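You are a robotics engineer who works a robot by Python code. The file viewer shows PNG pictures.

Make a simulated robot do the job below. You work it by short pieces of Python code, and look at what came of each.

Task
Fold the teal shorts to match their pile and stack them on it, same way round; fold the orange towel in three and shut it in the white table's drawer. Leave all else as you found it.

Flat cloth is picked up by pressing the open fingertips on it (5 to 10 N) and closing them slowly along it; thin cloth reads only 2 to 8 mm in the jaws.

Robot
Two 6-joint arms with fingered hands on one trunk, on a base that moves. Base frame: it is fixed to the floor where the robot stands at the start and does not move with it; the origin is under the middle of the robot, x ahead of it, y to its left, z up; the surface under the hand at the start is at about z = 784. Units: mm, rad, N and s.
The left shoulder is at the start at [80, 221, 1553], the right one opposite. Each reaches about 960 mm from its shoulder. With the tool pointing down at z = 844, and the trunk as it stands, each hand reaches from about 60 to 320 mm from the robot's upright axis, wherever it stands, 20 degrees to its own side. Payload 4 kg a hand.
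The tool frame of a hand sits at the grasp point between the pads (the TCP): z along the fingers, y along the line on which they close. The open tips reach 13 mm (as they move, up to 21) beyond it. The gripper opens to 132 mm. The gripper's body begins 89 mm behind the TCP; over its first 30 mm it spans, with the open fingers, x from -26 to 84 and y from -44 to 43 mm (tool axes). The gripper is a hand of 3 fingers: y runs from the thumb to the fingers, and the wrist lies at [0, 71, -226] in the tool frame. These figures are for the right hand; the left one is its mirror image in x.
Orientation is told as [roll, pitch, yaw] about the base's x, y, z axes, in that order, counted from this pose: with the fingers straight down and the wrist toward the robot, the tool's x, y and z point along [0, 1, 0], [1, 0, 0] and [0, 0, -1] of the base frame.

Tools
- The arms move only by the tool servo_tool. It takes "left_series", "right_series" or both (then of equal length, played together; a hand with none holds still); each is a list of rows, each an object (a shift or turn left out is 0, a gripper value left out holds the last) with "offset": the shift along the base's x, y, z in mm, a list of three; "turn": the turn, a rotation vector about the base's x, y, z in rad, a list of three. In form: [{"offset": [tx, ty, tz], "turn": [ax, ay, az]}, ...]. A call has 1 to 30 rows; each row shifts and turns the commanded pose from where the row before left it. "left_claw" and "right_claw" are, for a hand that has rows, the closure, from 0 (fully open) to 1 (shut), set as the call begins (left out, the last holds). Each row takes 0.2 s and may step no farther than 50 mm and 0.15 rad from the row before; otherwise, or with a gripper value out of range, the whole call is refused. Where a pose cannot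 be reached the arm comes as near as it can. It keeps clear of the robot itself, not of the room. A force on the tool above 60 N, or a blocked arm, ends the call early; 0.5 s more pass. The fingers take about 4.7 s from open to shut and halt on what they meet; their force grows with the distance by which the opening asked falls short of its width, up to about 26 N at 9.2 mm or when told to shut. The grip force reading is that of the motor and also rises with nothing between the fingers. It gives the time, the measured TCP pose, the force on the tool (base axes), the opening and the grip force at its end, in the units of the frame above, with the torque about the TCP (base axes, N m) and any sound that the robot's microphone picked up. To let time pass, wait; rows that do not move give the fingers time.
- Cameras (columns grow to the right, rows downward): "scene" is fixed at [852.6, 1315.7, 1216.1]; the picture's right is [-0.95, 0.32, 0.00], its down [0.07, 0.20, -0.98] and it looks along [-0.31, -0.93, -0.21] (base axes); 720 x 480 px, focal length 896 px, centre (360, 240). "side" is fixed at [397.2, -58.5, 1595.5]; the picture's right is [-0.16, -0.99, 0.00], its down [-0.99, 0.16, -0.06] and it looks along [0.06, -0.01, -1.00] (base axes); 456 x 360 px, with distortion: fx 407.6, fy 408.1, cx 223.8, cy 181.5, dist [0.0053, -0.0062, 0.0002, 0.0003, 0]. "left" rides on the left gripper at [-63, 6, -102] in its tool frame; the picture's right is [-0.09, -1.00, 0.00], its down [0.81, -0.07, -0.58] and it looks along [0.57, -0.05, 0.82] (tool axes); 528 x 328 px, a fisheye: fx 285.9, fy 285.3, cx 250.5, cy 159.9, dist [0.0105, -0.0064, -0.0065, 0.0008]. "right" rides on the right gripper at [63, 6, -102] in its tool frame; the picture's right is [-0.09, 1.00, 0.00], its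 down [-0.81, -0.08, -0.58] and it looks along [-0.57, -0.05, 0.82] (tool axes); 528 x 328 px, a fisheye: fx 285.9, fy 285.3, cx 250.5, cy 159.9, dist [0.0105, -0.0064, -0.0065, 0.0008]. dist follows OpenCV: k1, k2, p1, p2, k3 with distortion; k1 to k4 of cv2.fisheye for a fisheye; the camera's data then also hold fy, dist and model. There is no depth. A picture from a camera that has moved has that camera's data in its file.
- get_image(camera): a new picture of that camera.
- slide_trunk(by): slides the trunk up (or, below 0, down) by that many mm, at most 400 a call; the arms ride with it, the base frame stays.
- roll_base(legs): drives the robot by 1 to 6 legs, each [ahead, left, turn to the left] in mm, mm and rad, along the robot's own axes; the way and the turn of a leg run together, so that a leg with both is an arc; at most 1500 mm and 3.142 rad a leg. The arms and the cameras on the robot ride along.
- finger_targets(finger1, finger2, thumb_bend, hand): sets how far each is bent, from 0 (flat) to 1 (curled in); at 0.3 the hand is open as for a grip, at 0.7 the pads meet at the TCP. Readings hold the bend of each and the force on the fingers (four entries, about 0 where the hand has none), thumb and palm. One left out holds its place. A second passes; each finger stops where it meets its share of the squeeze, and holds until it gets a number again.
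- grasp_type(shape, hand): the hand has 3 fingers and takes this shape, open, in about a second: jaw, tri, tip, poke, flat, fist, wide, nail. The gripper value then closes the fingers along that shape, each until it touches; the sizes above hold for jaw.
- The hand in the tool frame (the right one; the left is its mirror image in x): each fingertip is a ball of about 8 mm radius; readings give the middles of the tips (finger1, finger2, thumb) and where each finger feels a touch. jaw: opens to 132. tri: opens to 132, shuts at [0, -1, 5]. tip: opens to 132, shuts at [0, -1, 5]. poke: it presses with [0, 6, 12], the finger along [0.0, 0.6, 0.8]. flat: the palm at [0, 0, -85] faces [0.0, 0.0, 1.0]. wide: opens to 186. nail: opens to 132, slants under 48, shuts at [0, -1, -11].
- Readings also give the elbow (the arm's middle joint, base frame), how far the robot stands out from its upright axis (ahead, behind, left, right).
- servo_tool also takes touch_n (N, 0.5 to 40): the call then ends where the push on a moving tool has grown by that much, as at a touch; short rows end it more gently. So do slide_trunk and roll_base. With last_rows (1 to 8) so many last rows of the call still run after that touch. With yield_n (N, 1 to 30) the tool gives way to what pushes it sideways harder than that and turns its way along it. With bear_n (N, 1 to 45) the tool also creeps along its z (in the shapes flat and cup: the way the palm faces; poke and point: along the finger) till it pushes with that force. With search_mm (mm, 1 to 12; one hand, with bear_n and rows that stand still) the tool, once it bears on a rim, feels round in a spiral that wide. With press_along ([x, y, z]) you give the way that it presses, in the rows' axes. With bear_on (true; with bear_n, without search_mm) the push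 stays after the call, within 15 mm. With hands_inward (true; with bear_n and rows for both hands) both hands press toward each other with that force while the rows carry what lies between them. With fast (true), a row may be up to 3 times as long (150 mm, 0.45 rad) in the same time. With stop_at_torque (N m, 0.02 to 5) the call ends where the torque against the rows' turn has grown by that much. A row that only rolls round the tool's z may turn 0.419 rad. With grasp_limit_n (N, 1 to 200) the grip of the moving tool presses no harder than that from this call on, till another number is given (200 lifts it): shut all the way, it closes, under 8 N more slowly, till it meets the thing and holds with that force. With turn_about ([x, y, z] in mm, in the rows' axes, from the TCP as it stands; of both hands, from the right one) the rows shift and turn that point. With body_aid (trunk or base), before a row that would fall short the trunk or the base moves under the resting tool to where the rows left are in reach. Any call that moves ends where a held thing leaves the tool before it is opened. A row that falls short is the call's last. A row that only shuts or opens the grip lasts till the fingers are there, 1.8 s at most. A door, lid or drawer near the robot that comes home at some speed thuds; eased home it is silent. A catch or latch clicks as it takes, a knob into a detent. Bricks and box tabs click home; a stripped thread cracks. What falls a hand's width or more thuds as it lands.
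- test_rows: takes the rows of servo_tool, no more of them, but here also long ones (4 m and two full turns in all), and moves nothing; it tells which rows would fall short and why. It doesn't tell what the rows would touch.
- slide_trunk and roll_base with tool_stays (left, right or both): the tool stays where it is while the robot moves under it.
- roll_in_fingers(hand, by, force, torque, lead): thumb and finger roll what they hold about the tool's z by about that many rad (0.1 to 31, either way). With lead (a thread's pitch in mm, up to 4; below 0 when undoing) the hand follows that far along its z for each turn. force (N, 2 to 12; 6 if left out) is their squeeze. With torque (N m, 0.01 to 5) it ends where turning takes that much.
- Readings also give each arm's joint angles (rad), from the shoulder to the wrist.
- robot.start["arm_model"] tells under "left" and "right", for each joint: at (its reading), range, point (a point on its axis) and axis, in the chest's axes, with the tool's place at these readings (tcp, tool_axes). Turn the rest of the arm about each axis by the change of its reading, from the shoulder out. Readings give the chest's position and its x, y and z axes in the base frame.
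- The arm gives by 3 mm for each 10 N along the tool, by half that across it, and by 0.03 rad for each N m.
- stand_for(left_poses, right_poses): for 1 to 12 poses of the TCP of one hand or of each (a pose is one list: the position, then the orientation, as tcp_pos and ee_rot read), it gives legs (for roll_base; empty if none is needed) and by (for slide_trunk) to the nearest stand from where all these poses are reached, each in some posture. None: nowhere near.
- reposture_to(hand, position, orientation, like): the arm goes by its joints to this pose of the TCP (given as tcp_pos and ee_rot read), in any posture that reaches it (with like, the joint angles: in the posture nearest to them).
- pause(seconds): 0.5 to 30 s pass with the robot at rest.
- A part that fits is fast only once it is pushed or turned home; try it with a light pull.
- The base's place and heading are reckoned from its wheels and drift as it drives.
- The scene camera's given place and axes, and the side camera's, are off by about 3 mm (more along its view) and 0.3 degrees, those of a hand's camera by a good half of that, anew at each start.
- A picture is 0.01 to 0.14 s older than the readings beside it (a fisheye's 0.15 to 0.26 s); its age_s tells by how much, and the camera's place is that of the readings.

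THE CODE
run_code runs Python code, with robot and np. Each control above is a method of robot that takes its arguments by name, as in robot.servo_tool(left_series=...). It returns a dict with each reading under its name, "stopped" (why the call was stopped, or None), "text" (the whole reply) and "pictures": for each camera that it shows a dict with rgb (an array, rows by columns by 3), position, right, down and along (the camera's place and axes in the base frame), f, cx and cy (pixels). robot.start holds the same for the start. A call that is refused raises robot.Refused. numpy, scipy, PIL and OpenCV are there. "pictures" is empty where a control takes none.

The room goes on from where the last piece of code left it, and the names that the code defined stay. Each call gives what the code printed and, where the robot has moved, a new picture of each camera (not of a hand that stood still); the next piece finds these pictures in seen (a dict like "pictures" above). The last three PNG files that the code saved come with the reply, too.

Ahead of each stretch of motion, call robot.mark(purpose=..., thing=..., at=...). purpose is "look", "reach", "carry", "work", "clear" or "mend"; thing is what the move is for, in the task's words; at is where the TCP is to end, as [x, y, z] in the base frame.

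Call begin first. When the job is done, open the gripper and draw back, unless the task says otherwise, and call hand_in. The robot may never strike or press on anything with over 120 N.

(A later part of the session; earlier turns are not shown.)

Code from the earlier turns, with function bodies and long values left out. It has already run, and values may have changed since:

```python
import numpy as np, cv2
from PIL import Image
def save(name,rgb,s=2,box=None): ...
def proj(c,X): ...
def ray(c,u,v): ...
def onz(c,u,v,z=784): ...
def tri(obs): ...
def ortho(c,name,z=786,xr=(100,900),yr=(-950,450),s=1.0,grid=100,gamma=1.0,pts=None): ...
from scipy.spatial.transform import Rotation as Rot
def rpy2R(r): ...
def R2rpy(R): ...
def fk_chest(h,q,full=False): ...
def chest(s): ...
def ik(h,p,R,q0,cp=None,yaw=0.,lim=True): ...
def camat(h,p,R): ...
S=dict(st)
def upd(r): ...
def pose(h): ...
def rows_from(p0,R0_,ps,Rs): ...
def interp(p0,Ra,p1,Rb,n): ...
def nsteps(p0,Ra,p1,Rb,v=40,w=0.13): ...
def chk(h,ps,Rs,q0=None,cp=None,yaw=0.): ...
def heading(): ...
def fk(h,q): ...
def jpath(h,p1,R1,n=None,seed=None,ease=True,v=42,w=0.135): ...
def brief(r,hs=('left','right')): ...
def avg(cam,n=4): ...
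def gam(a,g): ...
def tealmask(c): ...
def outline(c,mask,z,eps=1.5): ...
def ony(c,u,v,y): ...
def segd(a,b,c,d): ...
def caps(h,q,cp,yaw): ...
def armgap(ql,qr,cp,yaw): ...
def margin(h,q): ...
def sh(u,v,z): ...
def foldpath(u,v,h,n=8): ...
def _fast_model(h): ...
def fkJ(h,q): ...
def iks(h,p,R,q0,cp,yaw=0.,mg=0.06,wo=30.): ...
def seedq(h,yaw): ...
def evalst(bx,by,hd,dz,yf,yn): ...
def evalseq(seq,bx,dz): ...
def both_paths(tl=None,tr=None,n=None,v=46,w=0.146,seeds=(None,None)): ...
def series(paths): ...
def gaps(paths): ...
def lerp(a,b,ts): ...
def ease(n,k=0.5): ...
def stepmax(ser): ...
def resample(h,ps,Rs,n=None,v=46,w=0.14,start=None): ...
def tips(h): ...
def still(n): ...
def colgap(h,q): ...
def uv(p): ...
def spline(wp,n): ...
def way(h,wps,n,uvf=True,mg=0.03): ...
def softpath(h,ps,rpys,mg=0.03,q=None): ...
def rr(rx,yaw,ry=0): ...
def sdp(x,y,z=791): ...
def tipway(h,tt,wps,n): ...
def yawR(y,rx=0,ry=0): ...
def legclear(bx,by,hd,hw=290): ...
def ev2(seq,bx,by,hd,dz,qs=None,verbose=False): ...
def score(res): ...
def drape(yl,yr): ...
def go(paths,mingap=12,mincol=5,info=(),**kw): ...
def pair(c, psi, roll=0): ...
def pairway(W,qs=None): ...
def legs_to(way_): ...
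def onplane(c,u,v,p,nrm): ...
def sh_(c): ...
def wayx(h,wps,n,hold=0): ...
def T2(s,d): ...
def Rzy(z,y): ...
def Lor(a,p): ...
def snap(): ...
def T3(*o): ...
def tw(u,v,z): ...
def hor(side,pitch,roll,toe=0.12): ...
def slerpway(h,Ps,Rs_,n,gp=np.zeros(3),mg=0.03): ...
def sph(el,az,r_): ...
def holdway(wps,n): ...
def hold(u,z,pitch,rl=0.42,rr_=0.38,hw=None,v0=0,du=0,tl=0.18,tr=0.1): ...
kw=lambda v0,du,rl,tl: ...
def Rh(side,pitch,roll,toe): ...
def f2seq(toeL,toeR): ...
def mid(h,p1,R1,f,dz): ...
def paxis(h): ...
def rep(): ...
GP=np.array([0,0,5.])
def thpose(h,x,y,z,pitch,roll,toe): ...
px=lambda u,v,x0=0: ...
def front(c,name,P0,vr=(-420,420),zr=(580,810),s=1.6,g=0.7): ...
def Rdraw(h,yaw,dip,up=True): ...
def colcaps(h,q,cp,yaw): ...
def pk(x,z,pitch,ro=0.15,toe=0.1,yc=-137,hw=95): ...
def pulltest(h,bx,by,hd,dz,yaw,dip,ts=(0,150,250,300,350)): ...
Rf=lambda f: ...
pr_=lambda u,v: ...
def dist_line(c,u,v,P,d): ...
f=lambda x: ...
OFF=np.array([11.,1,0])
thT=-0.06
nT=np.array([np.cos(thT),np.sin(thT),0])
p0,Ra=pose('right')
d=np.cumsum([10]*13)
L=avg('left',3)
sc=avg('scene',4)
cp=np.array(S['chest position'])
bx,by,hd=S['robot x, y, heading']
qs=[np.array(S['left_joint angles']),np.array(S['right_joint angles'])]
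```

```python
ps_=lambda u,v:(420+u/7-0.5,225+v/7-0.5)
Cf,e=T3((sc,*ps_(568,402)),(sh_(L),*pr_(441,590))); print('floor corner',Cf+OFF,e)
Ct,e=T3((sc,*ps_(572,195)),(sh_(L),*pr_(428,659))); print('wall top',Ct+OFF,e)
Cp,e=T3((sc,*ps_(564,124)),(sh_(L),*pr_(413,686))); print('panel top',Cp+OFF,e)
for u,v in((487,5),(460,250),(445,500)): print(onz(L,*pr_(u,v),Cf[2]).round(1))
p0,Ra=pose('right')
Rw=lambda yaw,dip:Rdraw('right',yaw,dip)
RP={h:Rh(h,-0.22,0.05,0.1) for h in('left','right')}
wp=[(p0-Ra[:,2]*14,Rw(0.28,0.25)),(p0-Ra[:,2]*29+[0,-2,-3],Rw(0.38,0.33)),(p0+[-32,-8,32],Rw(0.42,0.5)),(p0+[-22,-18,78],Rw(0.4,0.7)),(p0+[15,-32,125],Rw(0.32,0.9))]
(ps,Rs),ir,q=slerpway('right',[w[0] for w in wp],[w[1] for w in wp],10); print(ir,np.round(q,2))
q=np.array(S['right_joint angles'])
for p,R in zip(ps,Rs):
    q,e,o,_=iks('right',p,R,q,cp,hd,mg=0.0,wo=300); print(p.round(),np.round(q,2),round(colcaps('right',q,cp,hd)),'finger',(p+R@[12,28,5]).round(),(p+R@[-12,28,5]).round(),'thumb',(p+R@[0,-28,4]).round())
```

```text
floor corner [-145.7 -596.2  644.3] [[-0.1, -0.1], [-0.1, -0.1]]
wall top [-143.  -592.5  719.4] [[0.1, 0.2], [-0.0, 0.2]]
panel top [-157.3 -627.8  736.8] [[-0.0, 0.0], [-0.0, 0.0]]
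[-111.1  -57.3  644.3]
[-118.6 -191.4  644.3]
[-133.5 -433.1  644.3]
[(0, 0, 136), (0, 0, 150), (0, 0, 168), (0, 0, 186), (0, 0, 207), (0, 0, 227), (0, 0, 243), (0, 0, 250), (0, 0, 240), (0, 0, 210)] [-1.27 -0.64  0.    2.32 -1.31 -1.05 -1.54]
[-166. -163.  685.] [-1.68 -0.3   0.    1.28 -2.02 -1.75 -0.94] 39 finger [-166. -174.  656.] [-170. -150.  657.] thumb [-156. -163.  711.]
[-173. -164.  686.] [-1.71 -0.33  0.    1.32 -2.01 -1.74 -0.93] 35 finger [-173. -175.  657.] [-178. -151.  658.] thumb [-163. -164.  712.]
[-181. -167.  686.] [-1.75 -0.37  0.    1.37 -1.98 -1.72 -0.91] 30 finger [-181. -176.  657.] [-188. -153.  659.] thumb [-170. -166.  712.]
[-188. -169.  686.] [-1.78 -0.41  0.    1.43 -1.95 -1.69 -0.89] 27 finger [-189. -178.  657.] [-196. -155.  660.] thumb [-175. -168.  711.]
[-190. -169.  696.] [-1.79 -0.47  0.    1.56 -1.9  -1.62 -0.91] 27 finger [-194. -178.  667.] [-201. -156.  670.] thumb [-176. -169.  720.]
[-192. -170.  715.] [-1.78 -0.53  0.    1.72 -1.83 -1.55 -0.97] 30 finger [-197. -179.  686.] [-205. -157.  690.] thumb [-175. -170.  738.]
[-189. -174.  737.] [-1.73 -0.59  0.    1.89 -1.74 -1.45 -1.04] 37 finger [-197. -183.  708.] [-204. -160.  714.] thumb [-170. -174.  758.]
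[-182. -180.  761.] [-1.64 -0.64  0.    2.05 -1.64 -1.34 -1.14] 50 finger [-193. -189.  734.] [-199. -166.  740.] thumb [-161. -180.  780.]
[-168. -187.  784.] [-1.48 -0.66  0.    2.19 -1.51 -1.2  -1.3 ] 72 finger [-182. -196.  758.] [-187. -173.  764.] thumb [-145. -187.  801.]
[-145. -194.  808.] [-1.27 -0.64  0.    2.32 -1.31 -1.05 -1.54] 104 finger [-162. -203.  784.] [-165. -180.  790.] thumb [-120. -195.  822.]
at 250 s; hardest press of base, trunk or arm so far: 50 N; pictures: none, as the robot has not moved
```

```python
tgt={'left':np.array([357.,-39,826]),'right':np.array([351.,-238,826])}
tgt={h:tgt[h]-RP[h]@GP for h in tgt}
from scipy.spatial.transform import RotationSpline
def fullway(h,Ps,Rs_,ts,n):
    from scipy.interpolate import PchipInterpolator
    p0,Ra=pose(h); t=np.arange(1,n+1)/n*ts[-1]; T=np.r_[0,ts]
    Pn=PchipInterpolator(T,np.array([p0]+list(Ps)))(t)
    Rn=RotationSpline(T,Rot.from_matrix(np.array([Ra]+list(Rs_))))(np.minimum(t,T[-1])).as_matrix()
    return softpath(h,list(Pn),list(Rn))
Ps=[w[0] for w in wp]+[np.array([20.,-218,858]),np.array([230.,-234,862]),tgt['right']]
Rs_=[w[1] for w in wp]+[Rh('right',-0.42,0.08,0.05),Rh('right',-0.26,0.05,0.1),RP['right']]
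(psr,Rsr),ir,q=fullway('right',Ps,Rs_,[2,4,6,8,10,15,20,25],25)
pl0,Rl0=pose('left')
(psl,Rsl),il,q=fullway('left',[np.array([40.,-42,864]),np.array([238.,-39,862]),tgt['left']],[Rh('left',-0.06,0.17,0.1),Rh('left',-0.18,0.08,0.1),RP['left']],[4,9,14],14)
paths={'right':([p0]*3+psr,[Ra]*3+Rsr),'left':([pl0]*14+psl,[Rl0]*14+Rsl)}
print(ir,il,gaps(paths),stepmax(series(paths)),sep='\n')
robot.mark(purpose='reach',thing='near edge of the folded orange towel',at=[float(a) for a in tgt['right']])
r=go(paths,info=ir+il,left_claw=0.71,right_claw=0.71); rep()
```

```text
[(0, 0, 136), (0, 0, 150), (0, 0, 168), (0, 0, 186), (0, 0, 207), (0, 0, 227), (0, 0, 243), (0, 0, 250), (0, 0, 240), (0, 0, 210), (0, 0, 168), (0, 0, 123), (0, 0, 93), (0, 0, 89), (0, 0, 87), (0, 0, 89), (0, 0, 118), (0, 0, 158), (0, 0, 197), (0, 0, 229), (0, 0, 255), (0, 0, 277), (0, 0, 297), (0, 0, 315), (0, 0, 331)]
[(0, 0, 66), (0, 0, 77), (0, 0, 92), (0, 0, 109), (0, 0, 131), (0, 0, 160), (0, 0, 191), (0, 0, 221), (0, 0, 245), (0, 0, 265), (0, 0, 283), (0, 0, 300), (0, 0, 315), (0, 0, 327)]
162 162 162 166 169 172 174 170 161 151 144 142 128 117 113 113 114 95 80 71 65 62 59 58 57 57 57 56
{'right_series': (46, np.float64(0.11)), 'left_series': (45, np.float64(0.035))}
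t 258.6 stopped: None
left [356.3, -38.6, 829.9] [0.051, 0.216, -3.042] F [0.9, -0.6, 1.2] open 38.1 grip 0.1 q [-0.084, 0.665, 0.0, 1.157, -0.195, -0.92, -2.841]
right [348.5, -237.6, 830.4] [-0.056, 0.216, 3.011] F [-0.9, -0.6, -0.6] open 37.8 grip 0.0 q [-0.312, 0.78, 0.0, 0.949, -0.346, -0.867, -2.639]
chest [-449.8, -168.5, 1260.6] base [-456.9, -167.0, -0.061]
left joints allow a turn about the tool's z of: [0.0, -1.571] | right joints allow a turn about the tool's z of: [0.873, -0.175] | hardest press of base, trunk or arm so far: 50 N
left M [0.04, 0.18, 0.03] ff [0.0, 0.1, 0.0, 0.0, 0.1, 0.0] tips [[319.0, -30.1, 818.5], [321.0, -54.3, 819.5], [373.1, -36.8, 832.0]] diff -13.5
right M [0.1, -0.18, 0.03] ff [0.0, 0.1, 0.0, 0.1, 0.0, 0.0] tips [[310.5, -246.5, 819.0], [313.1, -222.8, 819.9], [366.0, -241.9, 832.3]] diff -13.3
at 259 s; hardest press of base, trunk or arm so far: 50 N; pictures: scene, right, left, side
```

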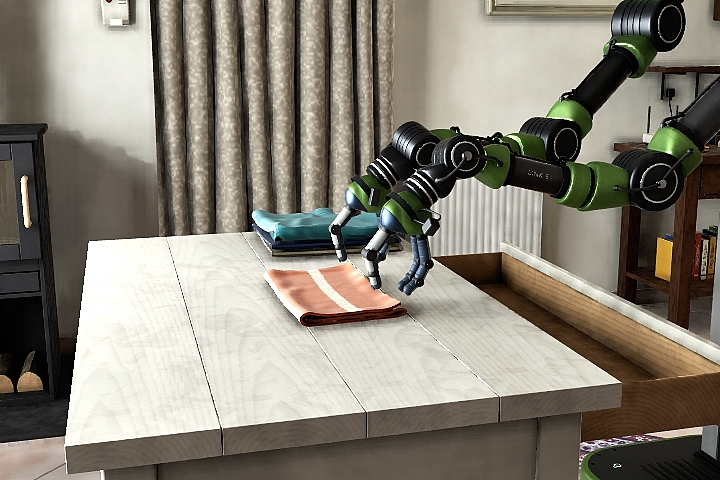

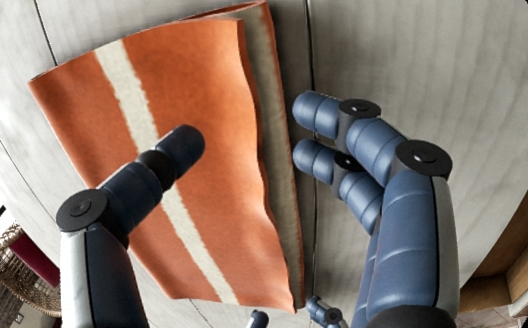

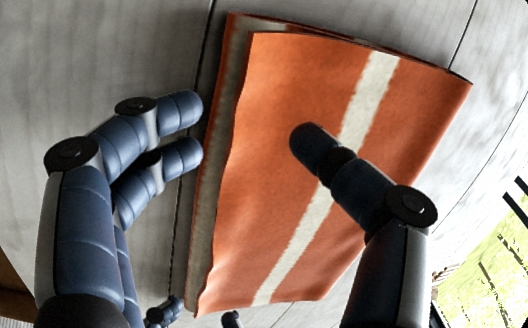

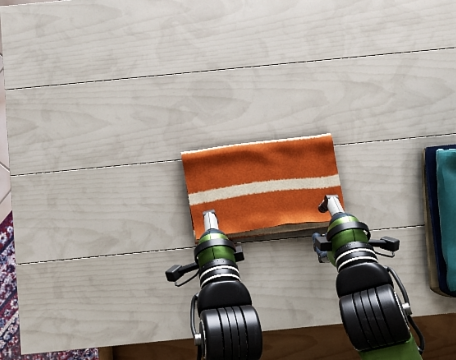

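```python
L=avg('left',3); Rr_=avg('right',3)
a=ortho(L,'ol.png',z=797,xr=(290,450),yr=(-130,30),s=4,grid=20,pts=tips('left'),gamma=0.7)
b=ortho(Rr_,'or.png',z=797,xr=(290,450),yr=(-310,-150),s=4,grid=20,pts=tips('right'),gamma=0.7)
Image.fromarray(np.hstack([a,b])).save('o2.png')
sc=avg('scene',3); save('sc.png',sc['rgb'],7,box=(290,235,450,335))
print(tips('left').round(1),tips('right').round(1))
```

```text
[[330.  -29.1 818.5]
 [332.  -53.3 819.5]
 [384.1 -35.8 832. ]] [[ 321.5 -245.5  819. ]
 [ 324.1 -221.8  819.9]
 [ 377.  -240.9  832.3]]
at 259 s; hardest press of base, trunk or arm so far: 50 N; pictures: or.png, o2.png, sc.png
```

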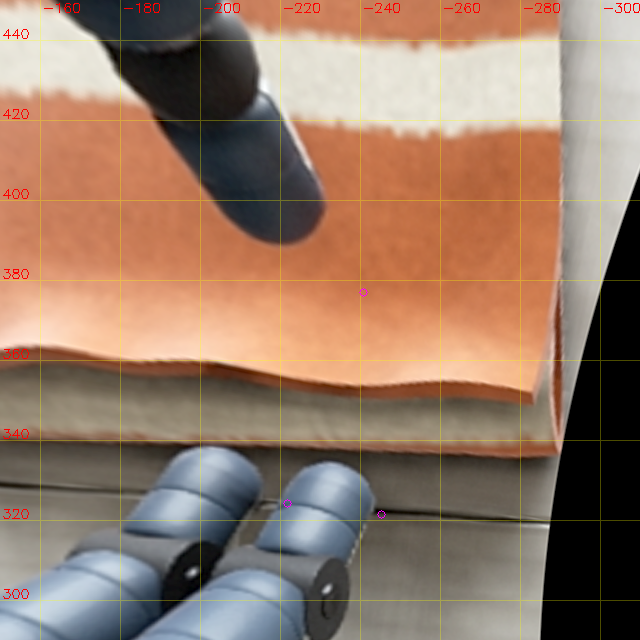

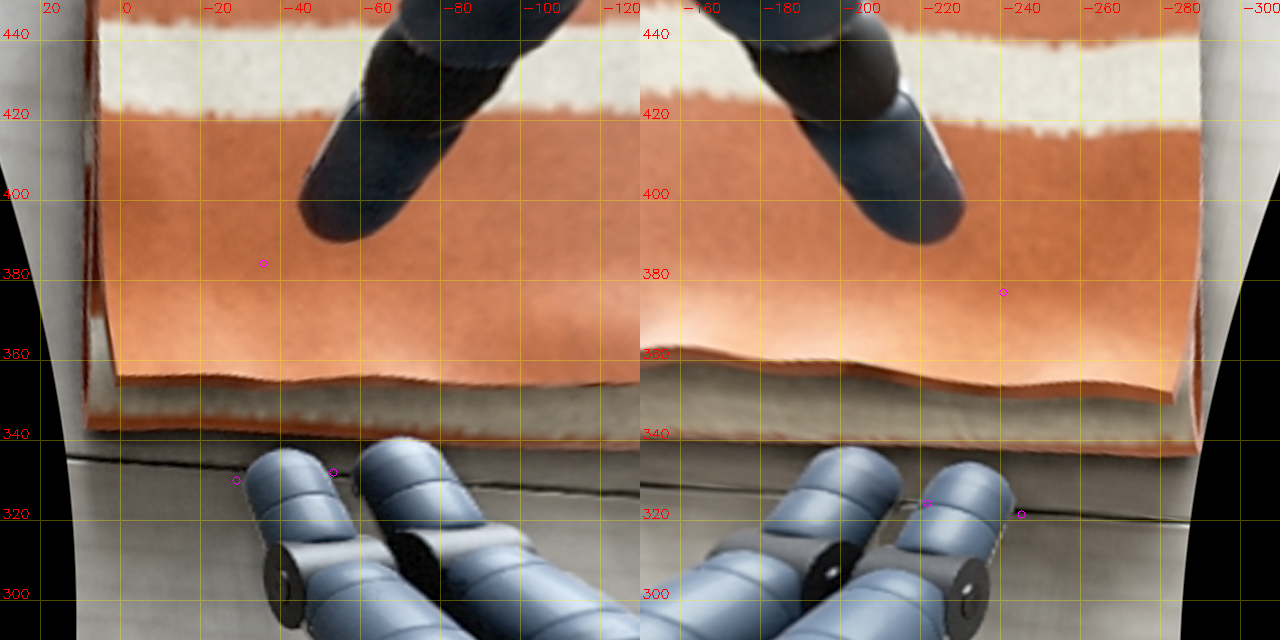

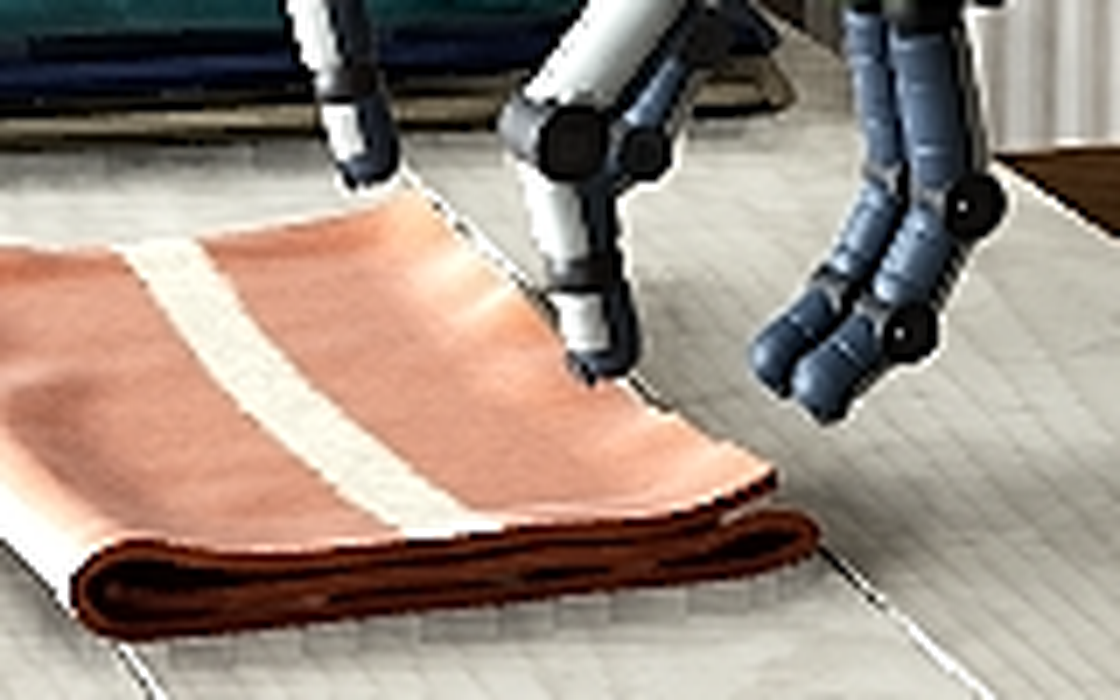

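```python
paths={}
for h,dx in(('left',2.0),('right',6.0)):
    p0,Ra=pose(h); R1=Rh(h,-0.14,0.03,0.1); g=p0+Ra@GP; g1=np.array([g[0]+dx,g[1],803.]); 
    paths[h],i,q=slerpway(h,[g1],[R1],4,GP)
robot.mark(purpose='reach',thing='near edge of the folded orange towel',at=[float(a) for a in paths['right'][0][-1]])
r=go(paths,left_claw=0.665,right_claw=0.665); rep()
r=upd(robot.servo_tool(left_series=still(5),right_series=still(5),bear_n=7)); brief(r); rep()
```

```text
t 260.7 stopped: None
left [358.2, -38.9, 808.8] [0.03, 0.141, -3.051] F [1.1, 0.0, 0.9] open 43.8 grip 0.1 q [-0.084, 0.723, 0.0, 1.018, -0.192, -0.915, -2.848]
right [355.1, -238.0, 808.0] [-0.031, 0.14, 3.025] F [-0.2, 0.3, -0.1] open 43.5 grip 0.0 q [-0.305, 0.885, 0.0, 0.716, -0.34, -0.813, -2.635]
chest [-449.6, -168.5, 1260.6] base [-456.9, -167.0, -0.061]
left joints allow a turn about the tool's z of: [0.0, -1.222] | right joints allow a turn about the tool's z of: [0.524, -0.175] | hardest press of base, trunk or arm so far: 50 N
left M [-0.02, 0.2, -0.01] ff [0.0, 0.0, 0.0, 0.0, 0.0, 0.0] tips [[317.1, -30.9, 798.8], [320.0, -54.8, 800.0], [378.3, -37.0, 809.4]] diff -10.5
right M [-0.05, -0.06, -0.01] ff [0.1, 0.0, 0.0, 0.0, 0.0, 0.1] tips [[314.6, -247.7, 798.6], [316.3, -224.0, 798.0], [375.3, -242.3, 808.5]] diff -10.5
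t 262.2 stopped: None
left [358.8, -39.1, 802.5] [0.028, 0.141, -3.051] F [0.2, -0.7, 6.2] open 44.4 grip 0.1 q [-0.084, 0.731, 0.0, 0.981, -0.197, -0.888, -2.841]
right [356.4, -237.8, 802.7] [-0.03, 0.141, 3.025] F [-1.5, 0.1, 6.0] open 43.8 grip 0.1 q [-0.305, 0.906, 0.0, 0.656, -0.353, -0.778, -2.618]
chest [-451.7, -168.5, 1260.7] base [-456.9, -167.0, -0.061]
left joints allow a turn about the tool's z of: [0.0, -1.047] | right joints allow a turn about the tool's z of: [0.349, -0.175] | hardest press of base, trunk or arm so far: 50 N
left M [0.16, 0.36, 0.06] ff [4.5, 0.1, 0.0, 0.1, 0.0, 0.0] tips [[317.7, -31.0, 792.6], [320.6, -55.0, 793.7], [378.9, -37.2, 803.1]] diff -10.5
right M [-0.1, 0.07, -0.02] ff [4.3, 0.7, 0.0, 0.0, 0.0, 0.0] tips [[315.9, -247.5, 793.3], [317.5, -222.6, 793.8], [376.6, -242.1, 803.2]] diff -9.9
at 262 s; hardest press of base, trunk or arm so far: 50 N; pictures: scene, right, left, side
```

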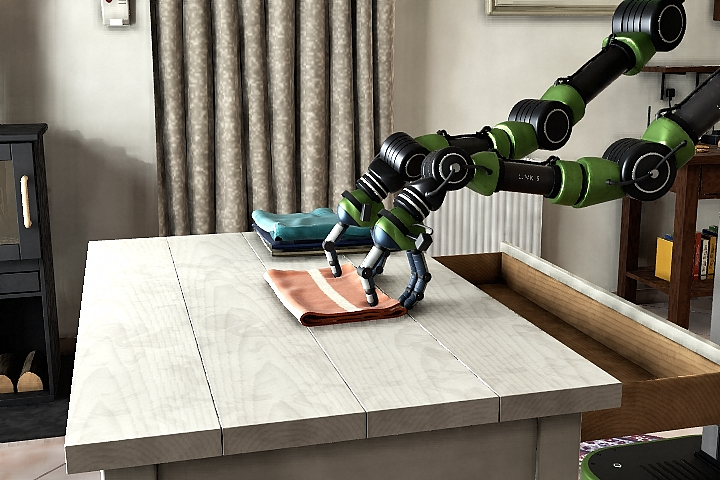

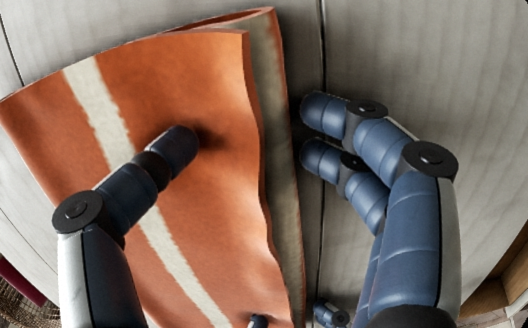

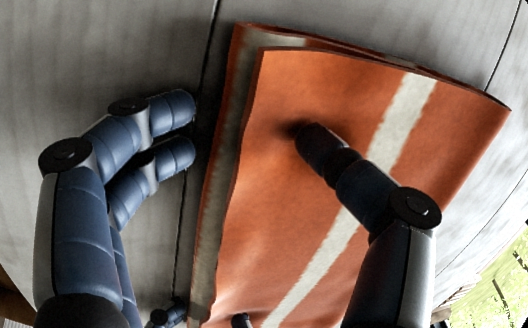

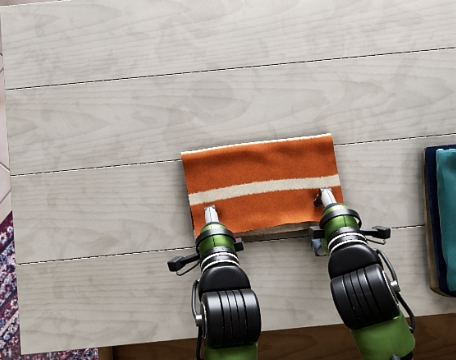

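```python
ser={}
for h in('left','right'):
    y=pose(h)[1][:,1].copy(); y[2]=0; y/=np.linalg.norm(y)
    ser[h+'_series']=[{'offset':[float(a) for a in -y*2.2],'turn':[float(a) for a in -paxis(h)*d]} for d in(0,0.004,0.012,0.018,0.026,0.034,0.04,0.03)]+still(4)
robot.mark(purpose='work',thing='folded orange towel, pinch its near edge',at=[float(a) for a in pose('right')[0]+[17,0,0]])
r=upd(robot.servo_tool(**ser,bear_n=7,left_claw=1,right_claw=1)); brief(r); rep()
L=avg('left',2); Rr_=avg('right',2); sc=avg('scene',3)
save('l.png',gam(L['rgb'],0.7),2); save('r.png',gam(Rr_['rgb'],0.7),2); save('sc.png',sc['rgb'],7,box=(290,235,450,335))
```

```text
t 265.2 stopped: None
left [377.2, -38.5, 801.2] [0.031, 0.304, -3.053] F [1.7, -2.2, 6.0] open 3.3 grip 25.8 q [-0.091, 0.674, 0.0, 1.023, -0.269, -0.721, -2.789]
right [375.6, -239.7, 799.9] [-0.033, 0.304, 3.025] F [0.0, 1.5, 4.9] open 6.6 grip 25.8 q [-0.312, 0.843, 0.0, 0.71, -0.496, -0.635, -2.506]
chest [-451.2, -168.5, 1260.6] base [-456.8, -167.0, -0.061]
left joints allow a turn about the tool's z of: [0.0, -1.222] | right joints allow a turn about the tool's z of: [0.524, -0.175] | hardest press of base, trunk or arm so far: 50 N
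left M [0.07, 0.2, 0.05] ff [0.0, 0.0, 0.0, 0.0, 0.0, 0.1] tips [[363.6, -27.9, 794.5], [366.0, -51.7, 794.8], [382.4, -38.9, 802.0]] diff -7.6
right M [0.0, -0.06, 0.05] ff [0.0, 0.0, 0.1, 0.0, 0.0, 0.0] tips [[361.4, -251.5, 793.3], [361.3, -228.1, 794.5], [379.5, -243.1, 801.2]] diff -7.9
at 265 s; hardest press of base, trunk or arm so far: 50 N; pictures: scene, right, left, side, l.png, r.png, sc.png
```

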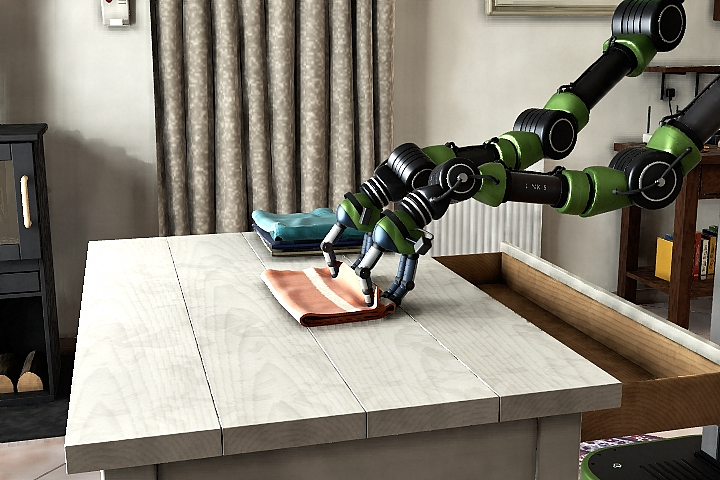

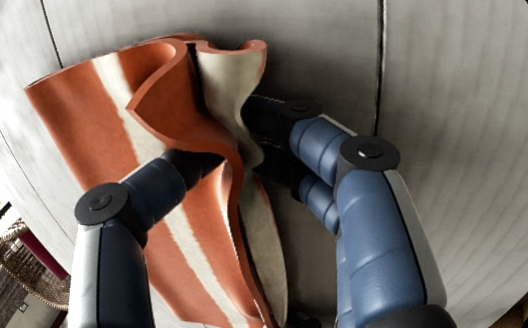

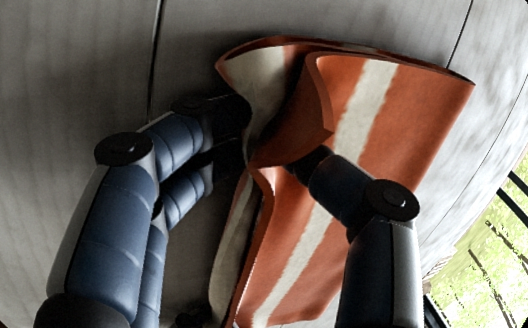

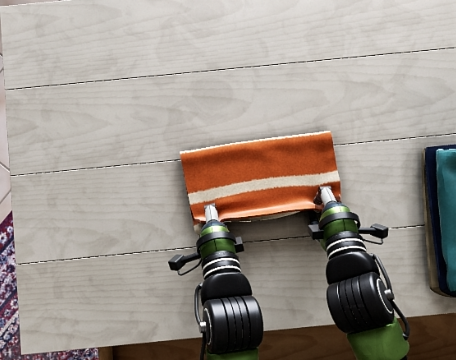

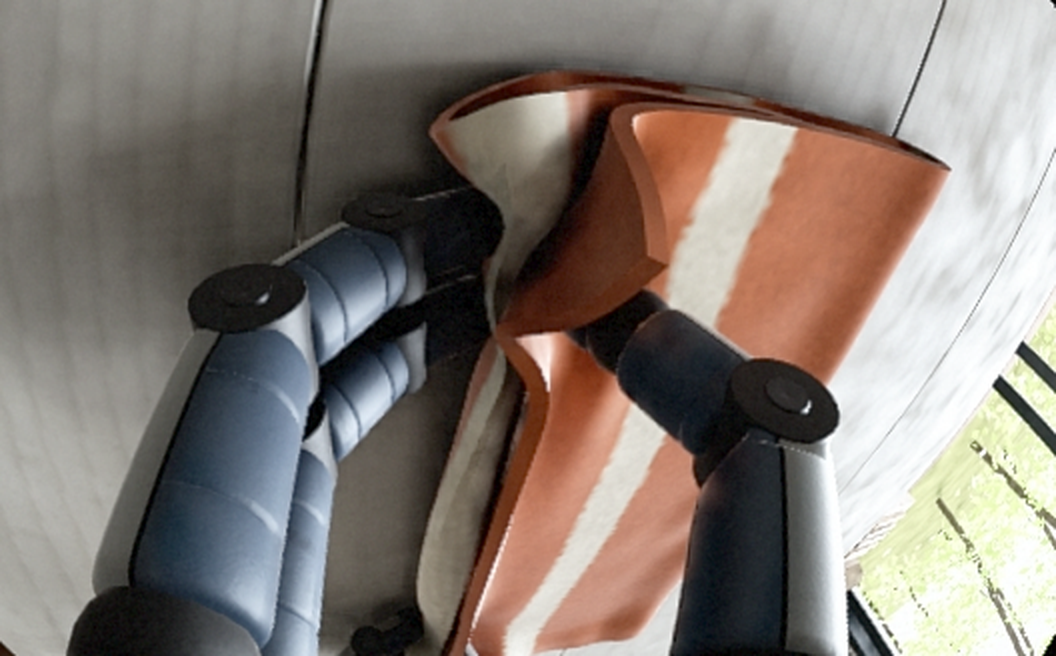

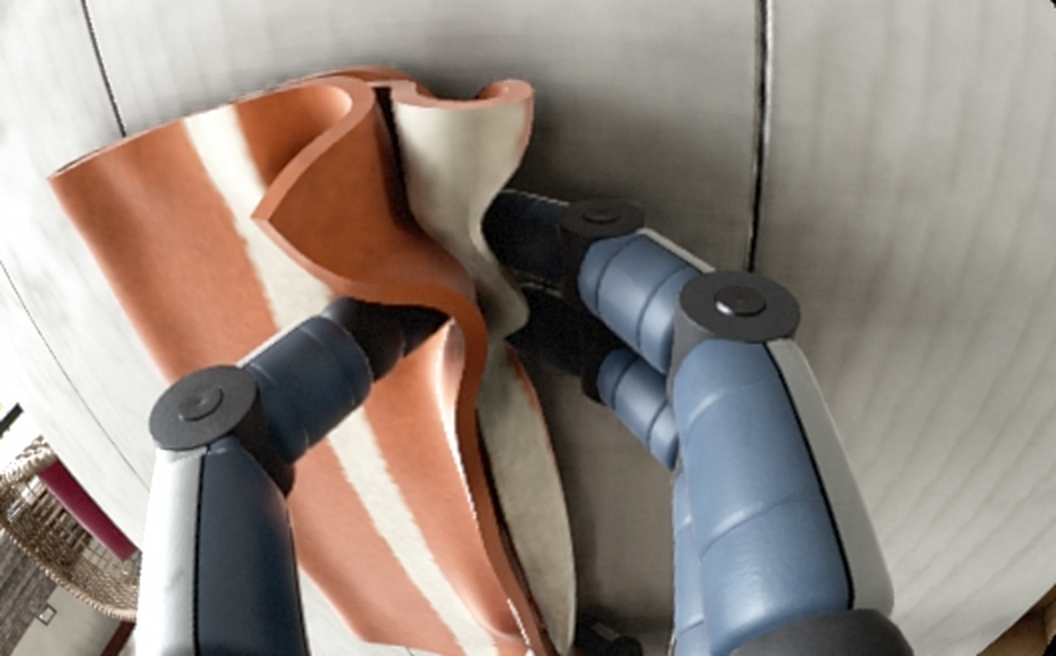

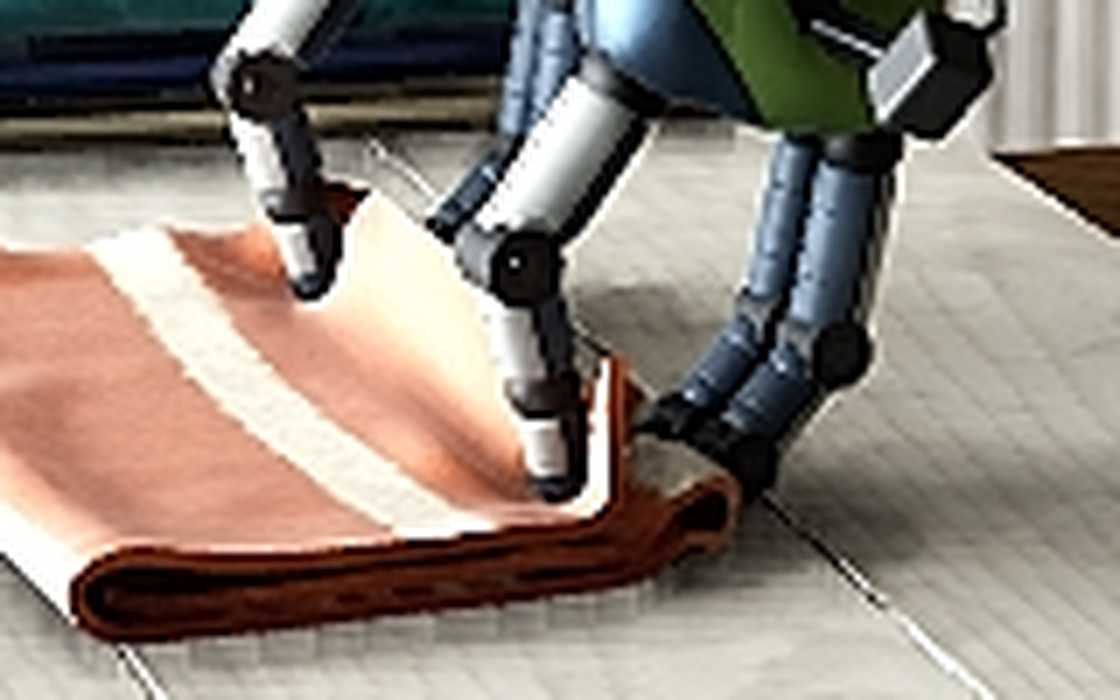

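```python
g0={h:pose(h)[0]+pose(h)[1]@GP for h in('left','right')}; print(g0)
gc=(g0['left']+g0['right'])/2; hwid=np.linalg.norm((g0['left']-g0['right'])[:2])/2; a0=-np.arctan2((g0['left']-g0['right'])[0],(g0['left']-g0['right'])[1]); print(gc,hwid,a0)
def carry(W,n,ts=None):
    paths={};info=[]
    for h,sg in(('left',1),('right',-1)):
        Ps=[];Rs_=[]
        for x,y,z,pi,an in W:
            R=Rot.from_euler('z',an-a0).as_matrix()@Rh(h,pi,0.04,0.1)
            Ps.append(np.array([x,y,z])+sg*(hwid+0.5)*np.array([-np.sin(an),np.cos(an),0])-R@GP); Rs_.append(R)
        paths[h],i,q=fullway(h,Ps,Rs_,ts if ts is not None else list(range(1,len(W)+1)),n); info+=i
    return paths,info
paths,info=carry([(gc[0]+4,gc[1],822,-0.3,a0),(gc[0]+8,gc[1],858,-0.28,a0),(gc[0]+4,gc[1],895,-0.25,a0)],7)
robot.mark(purpose='carry',thing='folded orange towel into the drawer',at=[-33.,-238.,664.])
print(info); r=go(paths,info=info); rep()
L=avg('left',2); Rr_=avg('right',2); sc=avg('scene',3)
save('l.png',gam(L['rgb'],0.7),2); save('r.png',gam(Rr_['rgb'],0.7),2); save('sc.png',sc['rgb'],6,box=(260,200,440,340))
```

```text
{'left': array([378.7 , -38.52, 796.43]), 'right': array([ 377.1 , -239.71,  795.13])}
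[ 377.9  -139.12  795.78] 100.5972545407043 -0.00794714816409133
[(0, 0, 329), (0, 0, 332), (0, 0, 336), (0, 0, 341), (0, 0, 345), (0, 0, 349), (0, 0, 352), (0, 0, 342), (0, 0, 343), (0, 0, 345), (0, 0, 349), (0, 0, 352), (0, 0, 354), (0, 0, 355)]
t 267.2 stopped: None
left [380.9, -37.5, 896.4] [0.04, 0.243, -3.044] F [1.8, -3.2, 0.5] open 3.0 grip 26.0 q [-0.082, 0.766, 0.0, 1.162, -0.194, -1.002, -2.869]
right [378.9, -240.0, 896.2] [-0.038, 0.241, 3.019] F [0.3, 2.8, -0.9] open 6.6 grip 26.1 q [-0.304, 0.902, 0.0, 0.904, -0.339, -0.918, -2.686]
chest [-449.5, -168.5, 1260.6] base [-456.9, -167.0, -0.061]
left joints allow a turn about the tool's z of: [0.0, -1.571] | right joints allow a turn about the tool's z of: [0.873, -0.175] | hardest press of base, trunk or arm so far: 50 N
left M [0.05, 0.31, 0.0] ff [0.0, 0.0, 0.0, 0.0, 0.0, 0.1] tips [[366.8, -27.0, 889.7], [369.4, -50.8, 890.2], [386.1, -37.8, 896.2]] diff -6.6
right M [-0.02, -0.01, 0.03] ff [0.1, 0.0, 0.0, 0.1, 0.0, 0.0] tips [[364.3, -251.7, 889.6], [364.4, -228.3, 891.2], [381.2, -242.3, 897.0]] diff -7.4
at 267 s; hardest press of base, trunk or arm so far: 50 N; pictures: scene, right, left, side, l.png, r.png, sc.png
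```

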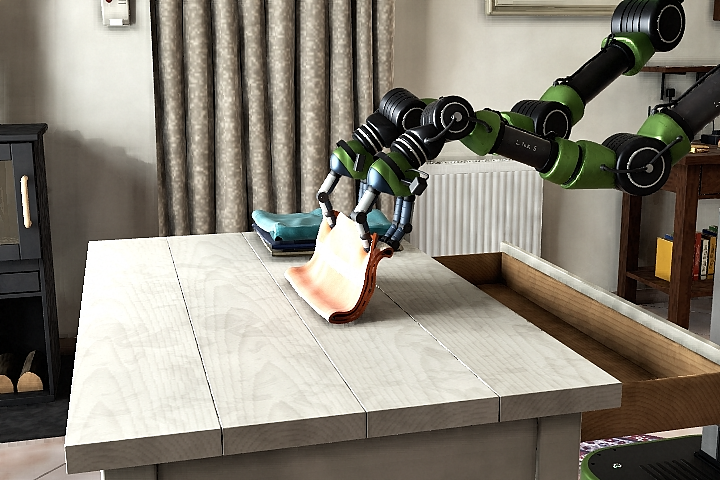

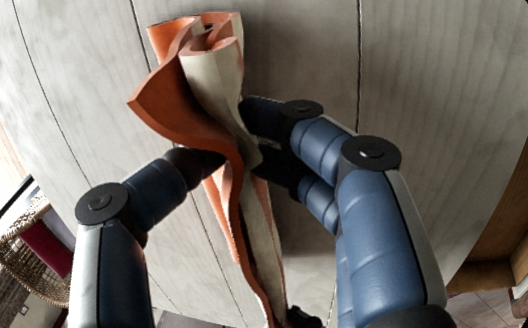

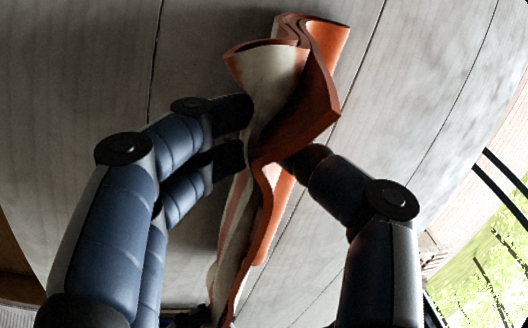

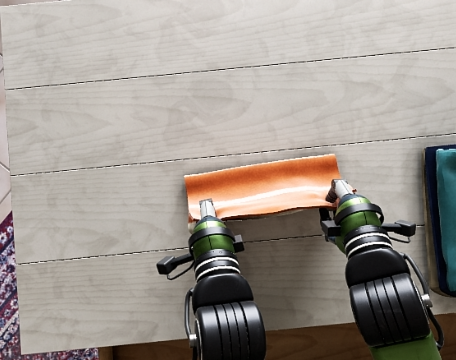

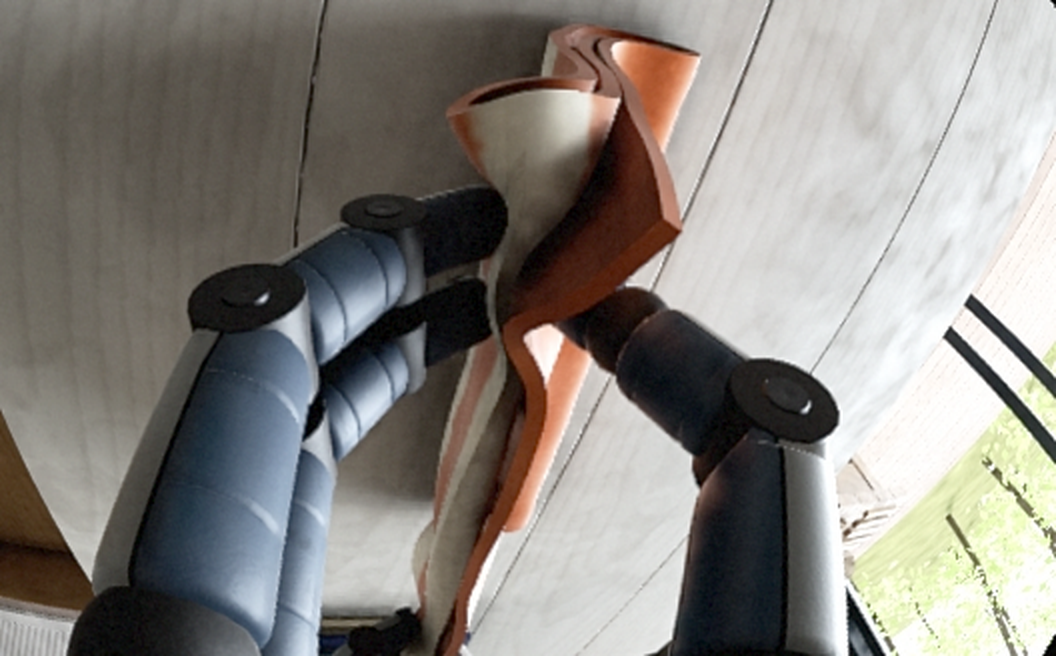

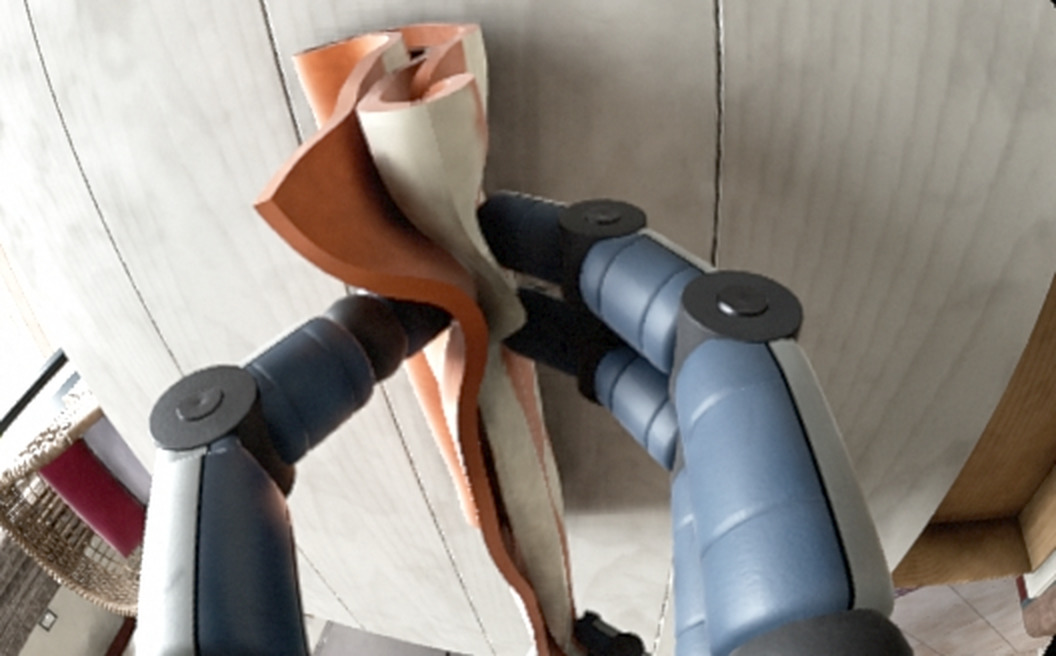

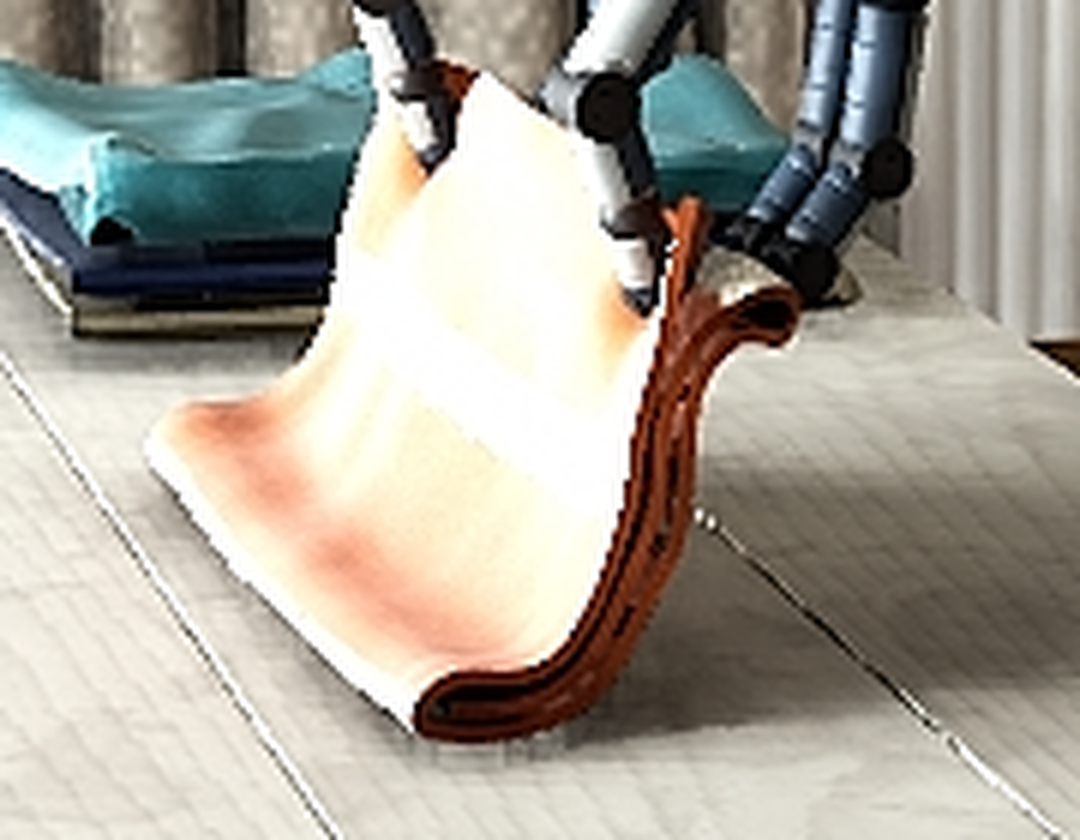

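```python
hwid-=0.6
yc=gc[1]
W=[(366,yc,932,-0.22,a0-0.005),(322,yc,958,-0.2,a0-0.012),(240,yc,965,-0.16,-0.035),(160,yc,958,-0.12,-0.05),(124,yc,925,-0.1,-0.058),(118,yc,865,-0.1,-0.06),(118,yc,818,-0.1,-0.06)]
paths,info=carry(W,24,ts=[3,6,10,14,17.5,21,24]); print(info,gaps(paths),stepmax(series(paths)))
r=go(paths,info=info); rep()
L=avg('left',2); Rr_=avg('right',2); sc=avg('scene',3)
save('l.png',gam(L['rgb'],0.6),2); save('r.png',gam(Rr_['rgb'],0.6),2); save('sc.png',sc['rgb'],5,box=(420,190,640,380))
```

```text
[(0, 0, 353), (0, 0, 354), (0, 0, 353), (0, 0, 350), (0, 0, 344), (0, 0, 336), (0, 0, 327), (0, 0, 317), (0, 0, 306), (0, 0, 296), (0, 0, 284), (0, 0, 272), (0, 0, 260), (0, 0, 250), (0, 0, 240), (0, 0, 227), (0, 0, 215), (0, 0, 205), (0, 0, 193), (0, 0, 180), (0, 0, 170), (0, 0, 162), (0, 0, 155), (0, 0, 148), (0, 0, 354), (0, 0, 353), (0, 0, 351), (0, 0, 346), (0, 0, 339), (0, 0, 330), (0, 0, 320), (0, 0, 310), (0, 0, 298), (0, 0, 287), (0, 0, 276), (0, 0, 263), (0, 0, 251), (0, 0, 241), (0, 0, 231), (0, 0, 219), (0, 0, 208), (0, 0, 200), (0, 0, 189), (0, 0, 179), (0, 0, 170), (0, 0, 163), (0, 0, 157), (0, 0, 152)] 53 53 54 54 54 55 55 56 56 57 57 58 58 59 59 60 60 60 60 60 60 60 60 60 {'left_series': (22, np.float64(0.012)), 'right_series': (22, np.float64(0.012))}
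t 272.5 stopped: None
left [123.5, -38.1, 823.8] [0.037, 0.096, -3.108] F [0.6, -3.2, 0.3] open 3.6 grip 26.1 q [-0.143, 0.136, 0.0, 1.991, -0.143, -1.342, -2.92]
right [111.3, -240.1, 823.0] [-0.038, 0.1, 2.97] F [-0.2, 2.7, -1.0] open 6.9 grip 25.8 q [-0.438, 0.222, 0.0, 1.873, -0.363, -1.375, -2.642]
chest [-451.6, -168.5, 1260.6] base [-456.9, -167.0, -0.061]
left joints allow a turn about the tool's z of: [0.0, -1.396] | right joints allow a turn about the tool's z of: [1.222, -0.349] | hardest press of base, trunk or arm so far: 50 N
left M [0.08, 0.16, 0.03] ff [0.0, 0.0, 0.1, 0.0, 0.1, 0.0] tips [[108.5, -27.6, 817.6], [110.4, -51.4, 817.9], [128.0, -38.8, 821.8]] diff -4.2
right M [-0.05, -0.11, 0.04] ff [0.1, 0.0, 0.0, 0.0, 0.0, 0.0] tips [[94.4, -252.4, 816.5], [96.8, -228.2, 818.8], [113.5, -243.1, 821.9]] diff -5.4
at 274 s; hardest press of base, trunk or arm so far: 50 N; pictures: scene, right, left, side, l.png, r.png, sc.png
```

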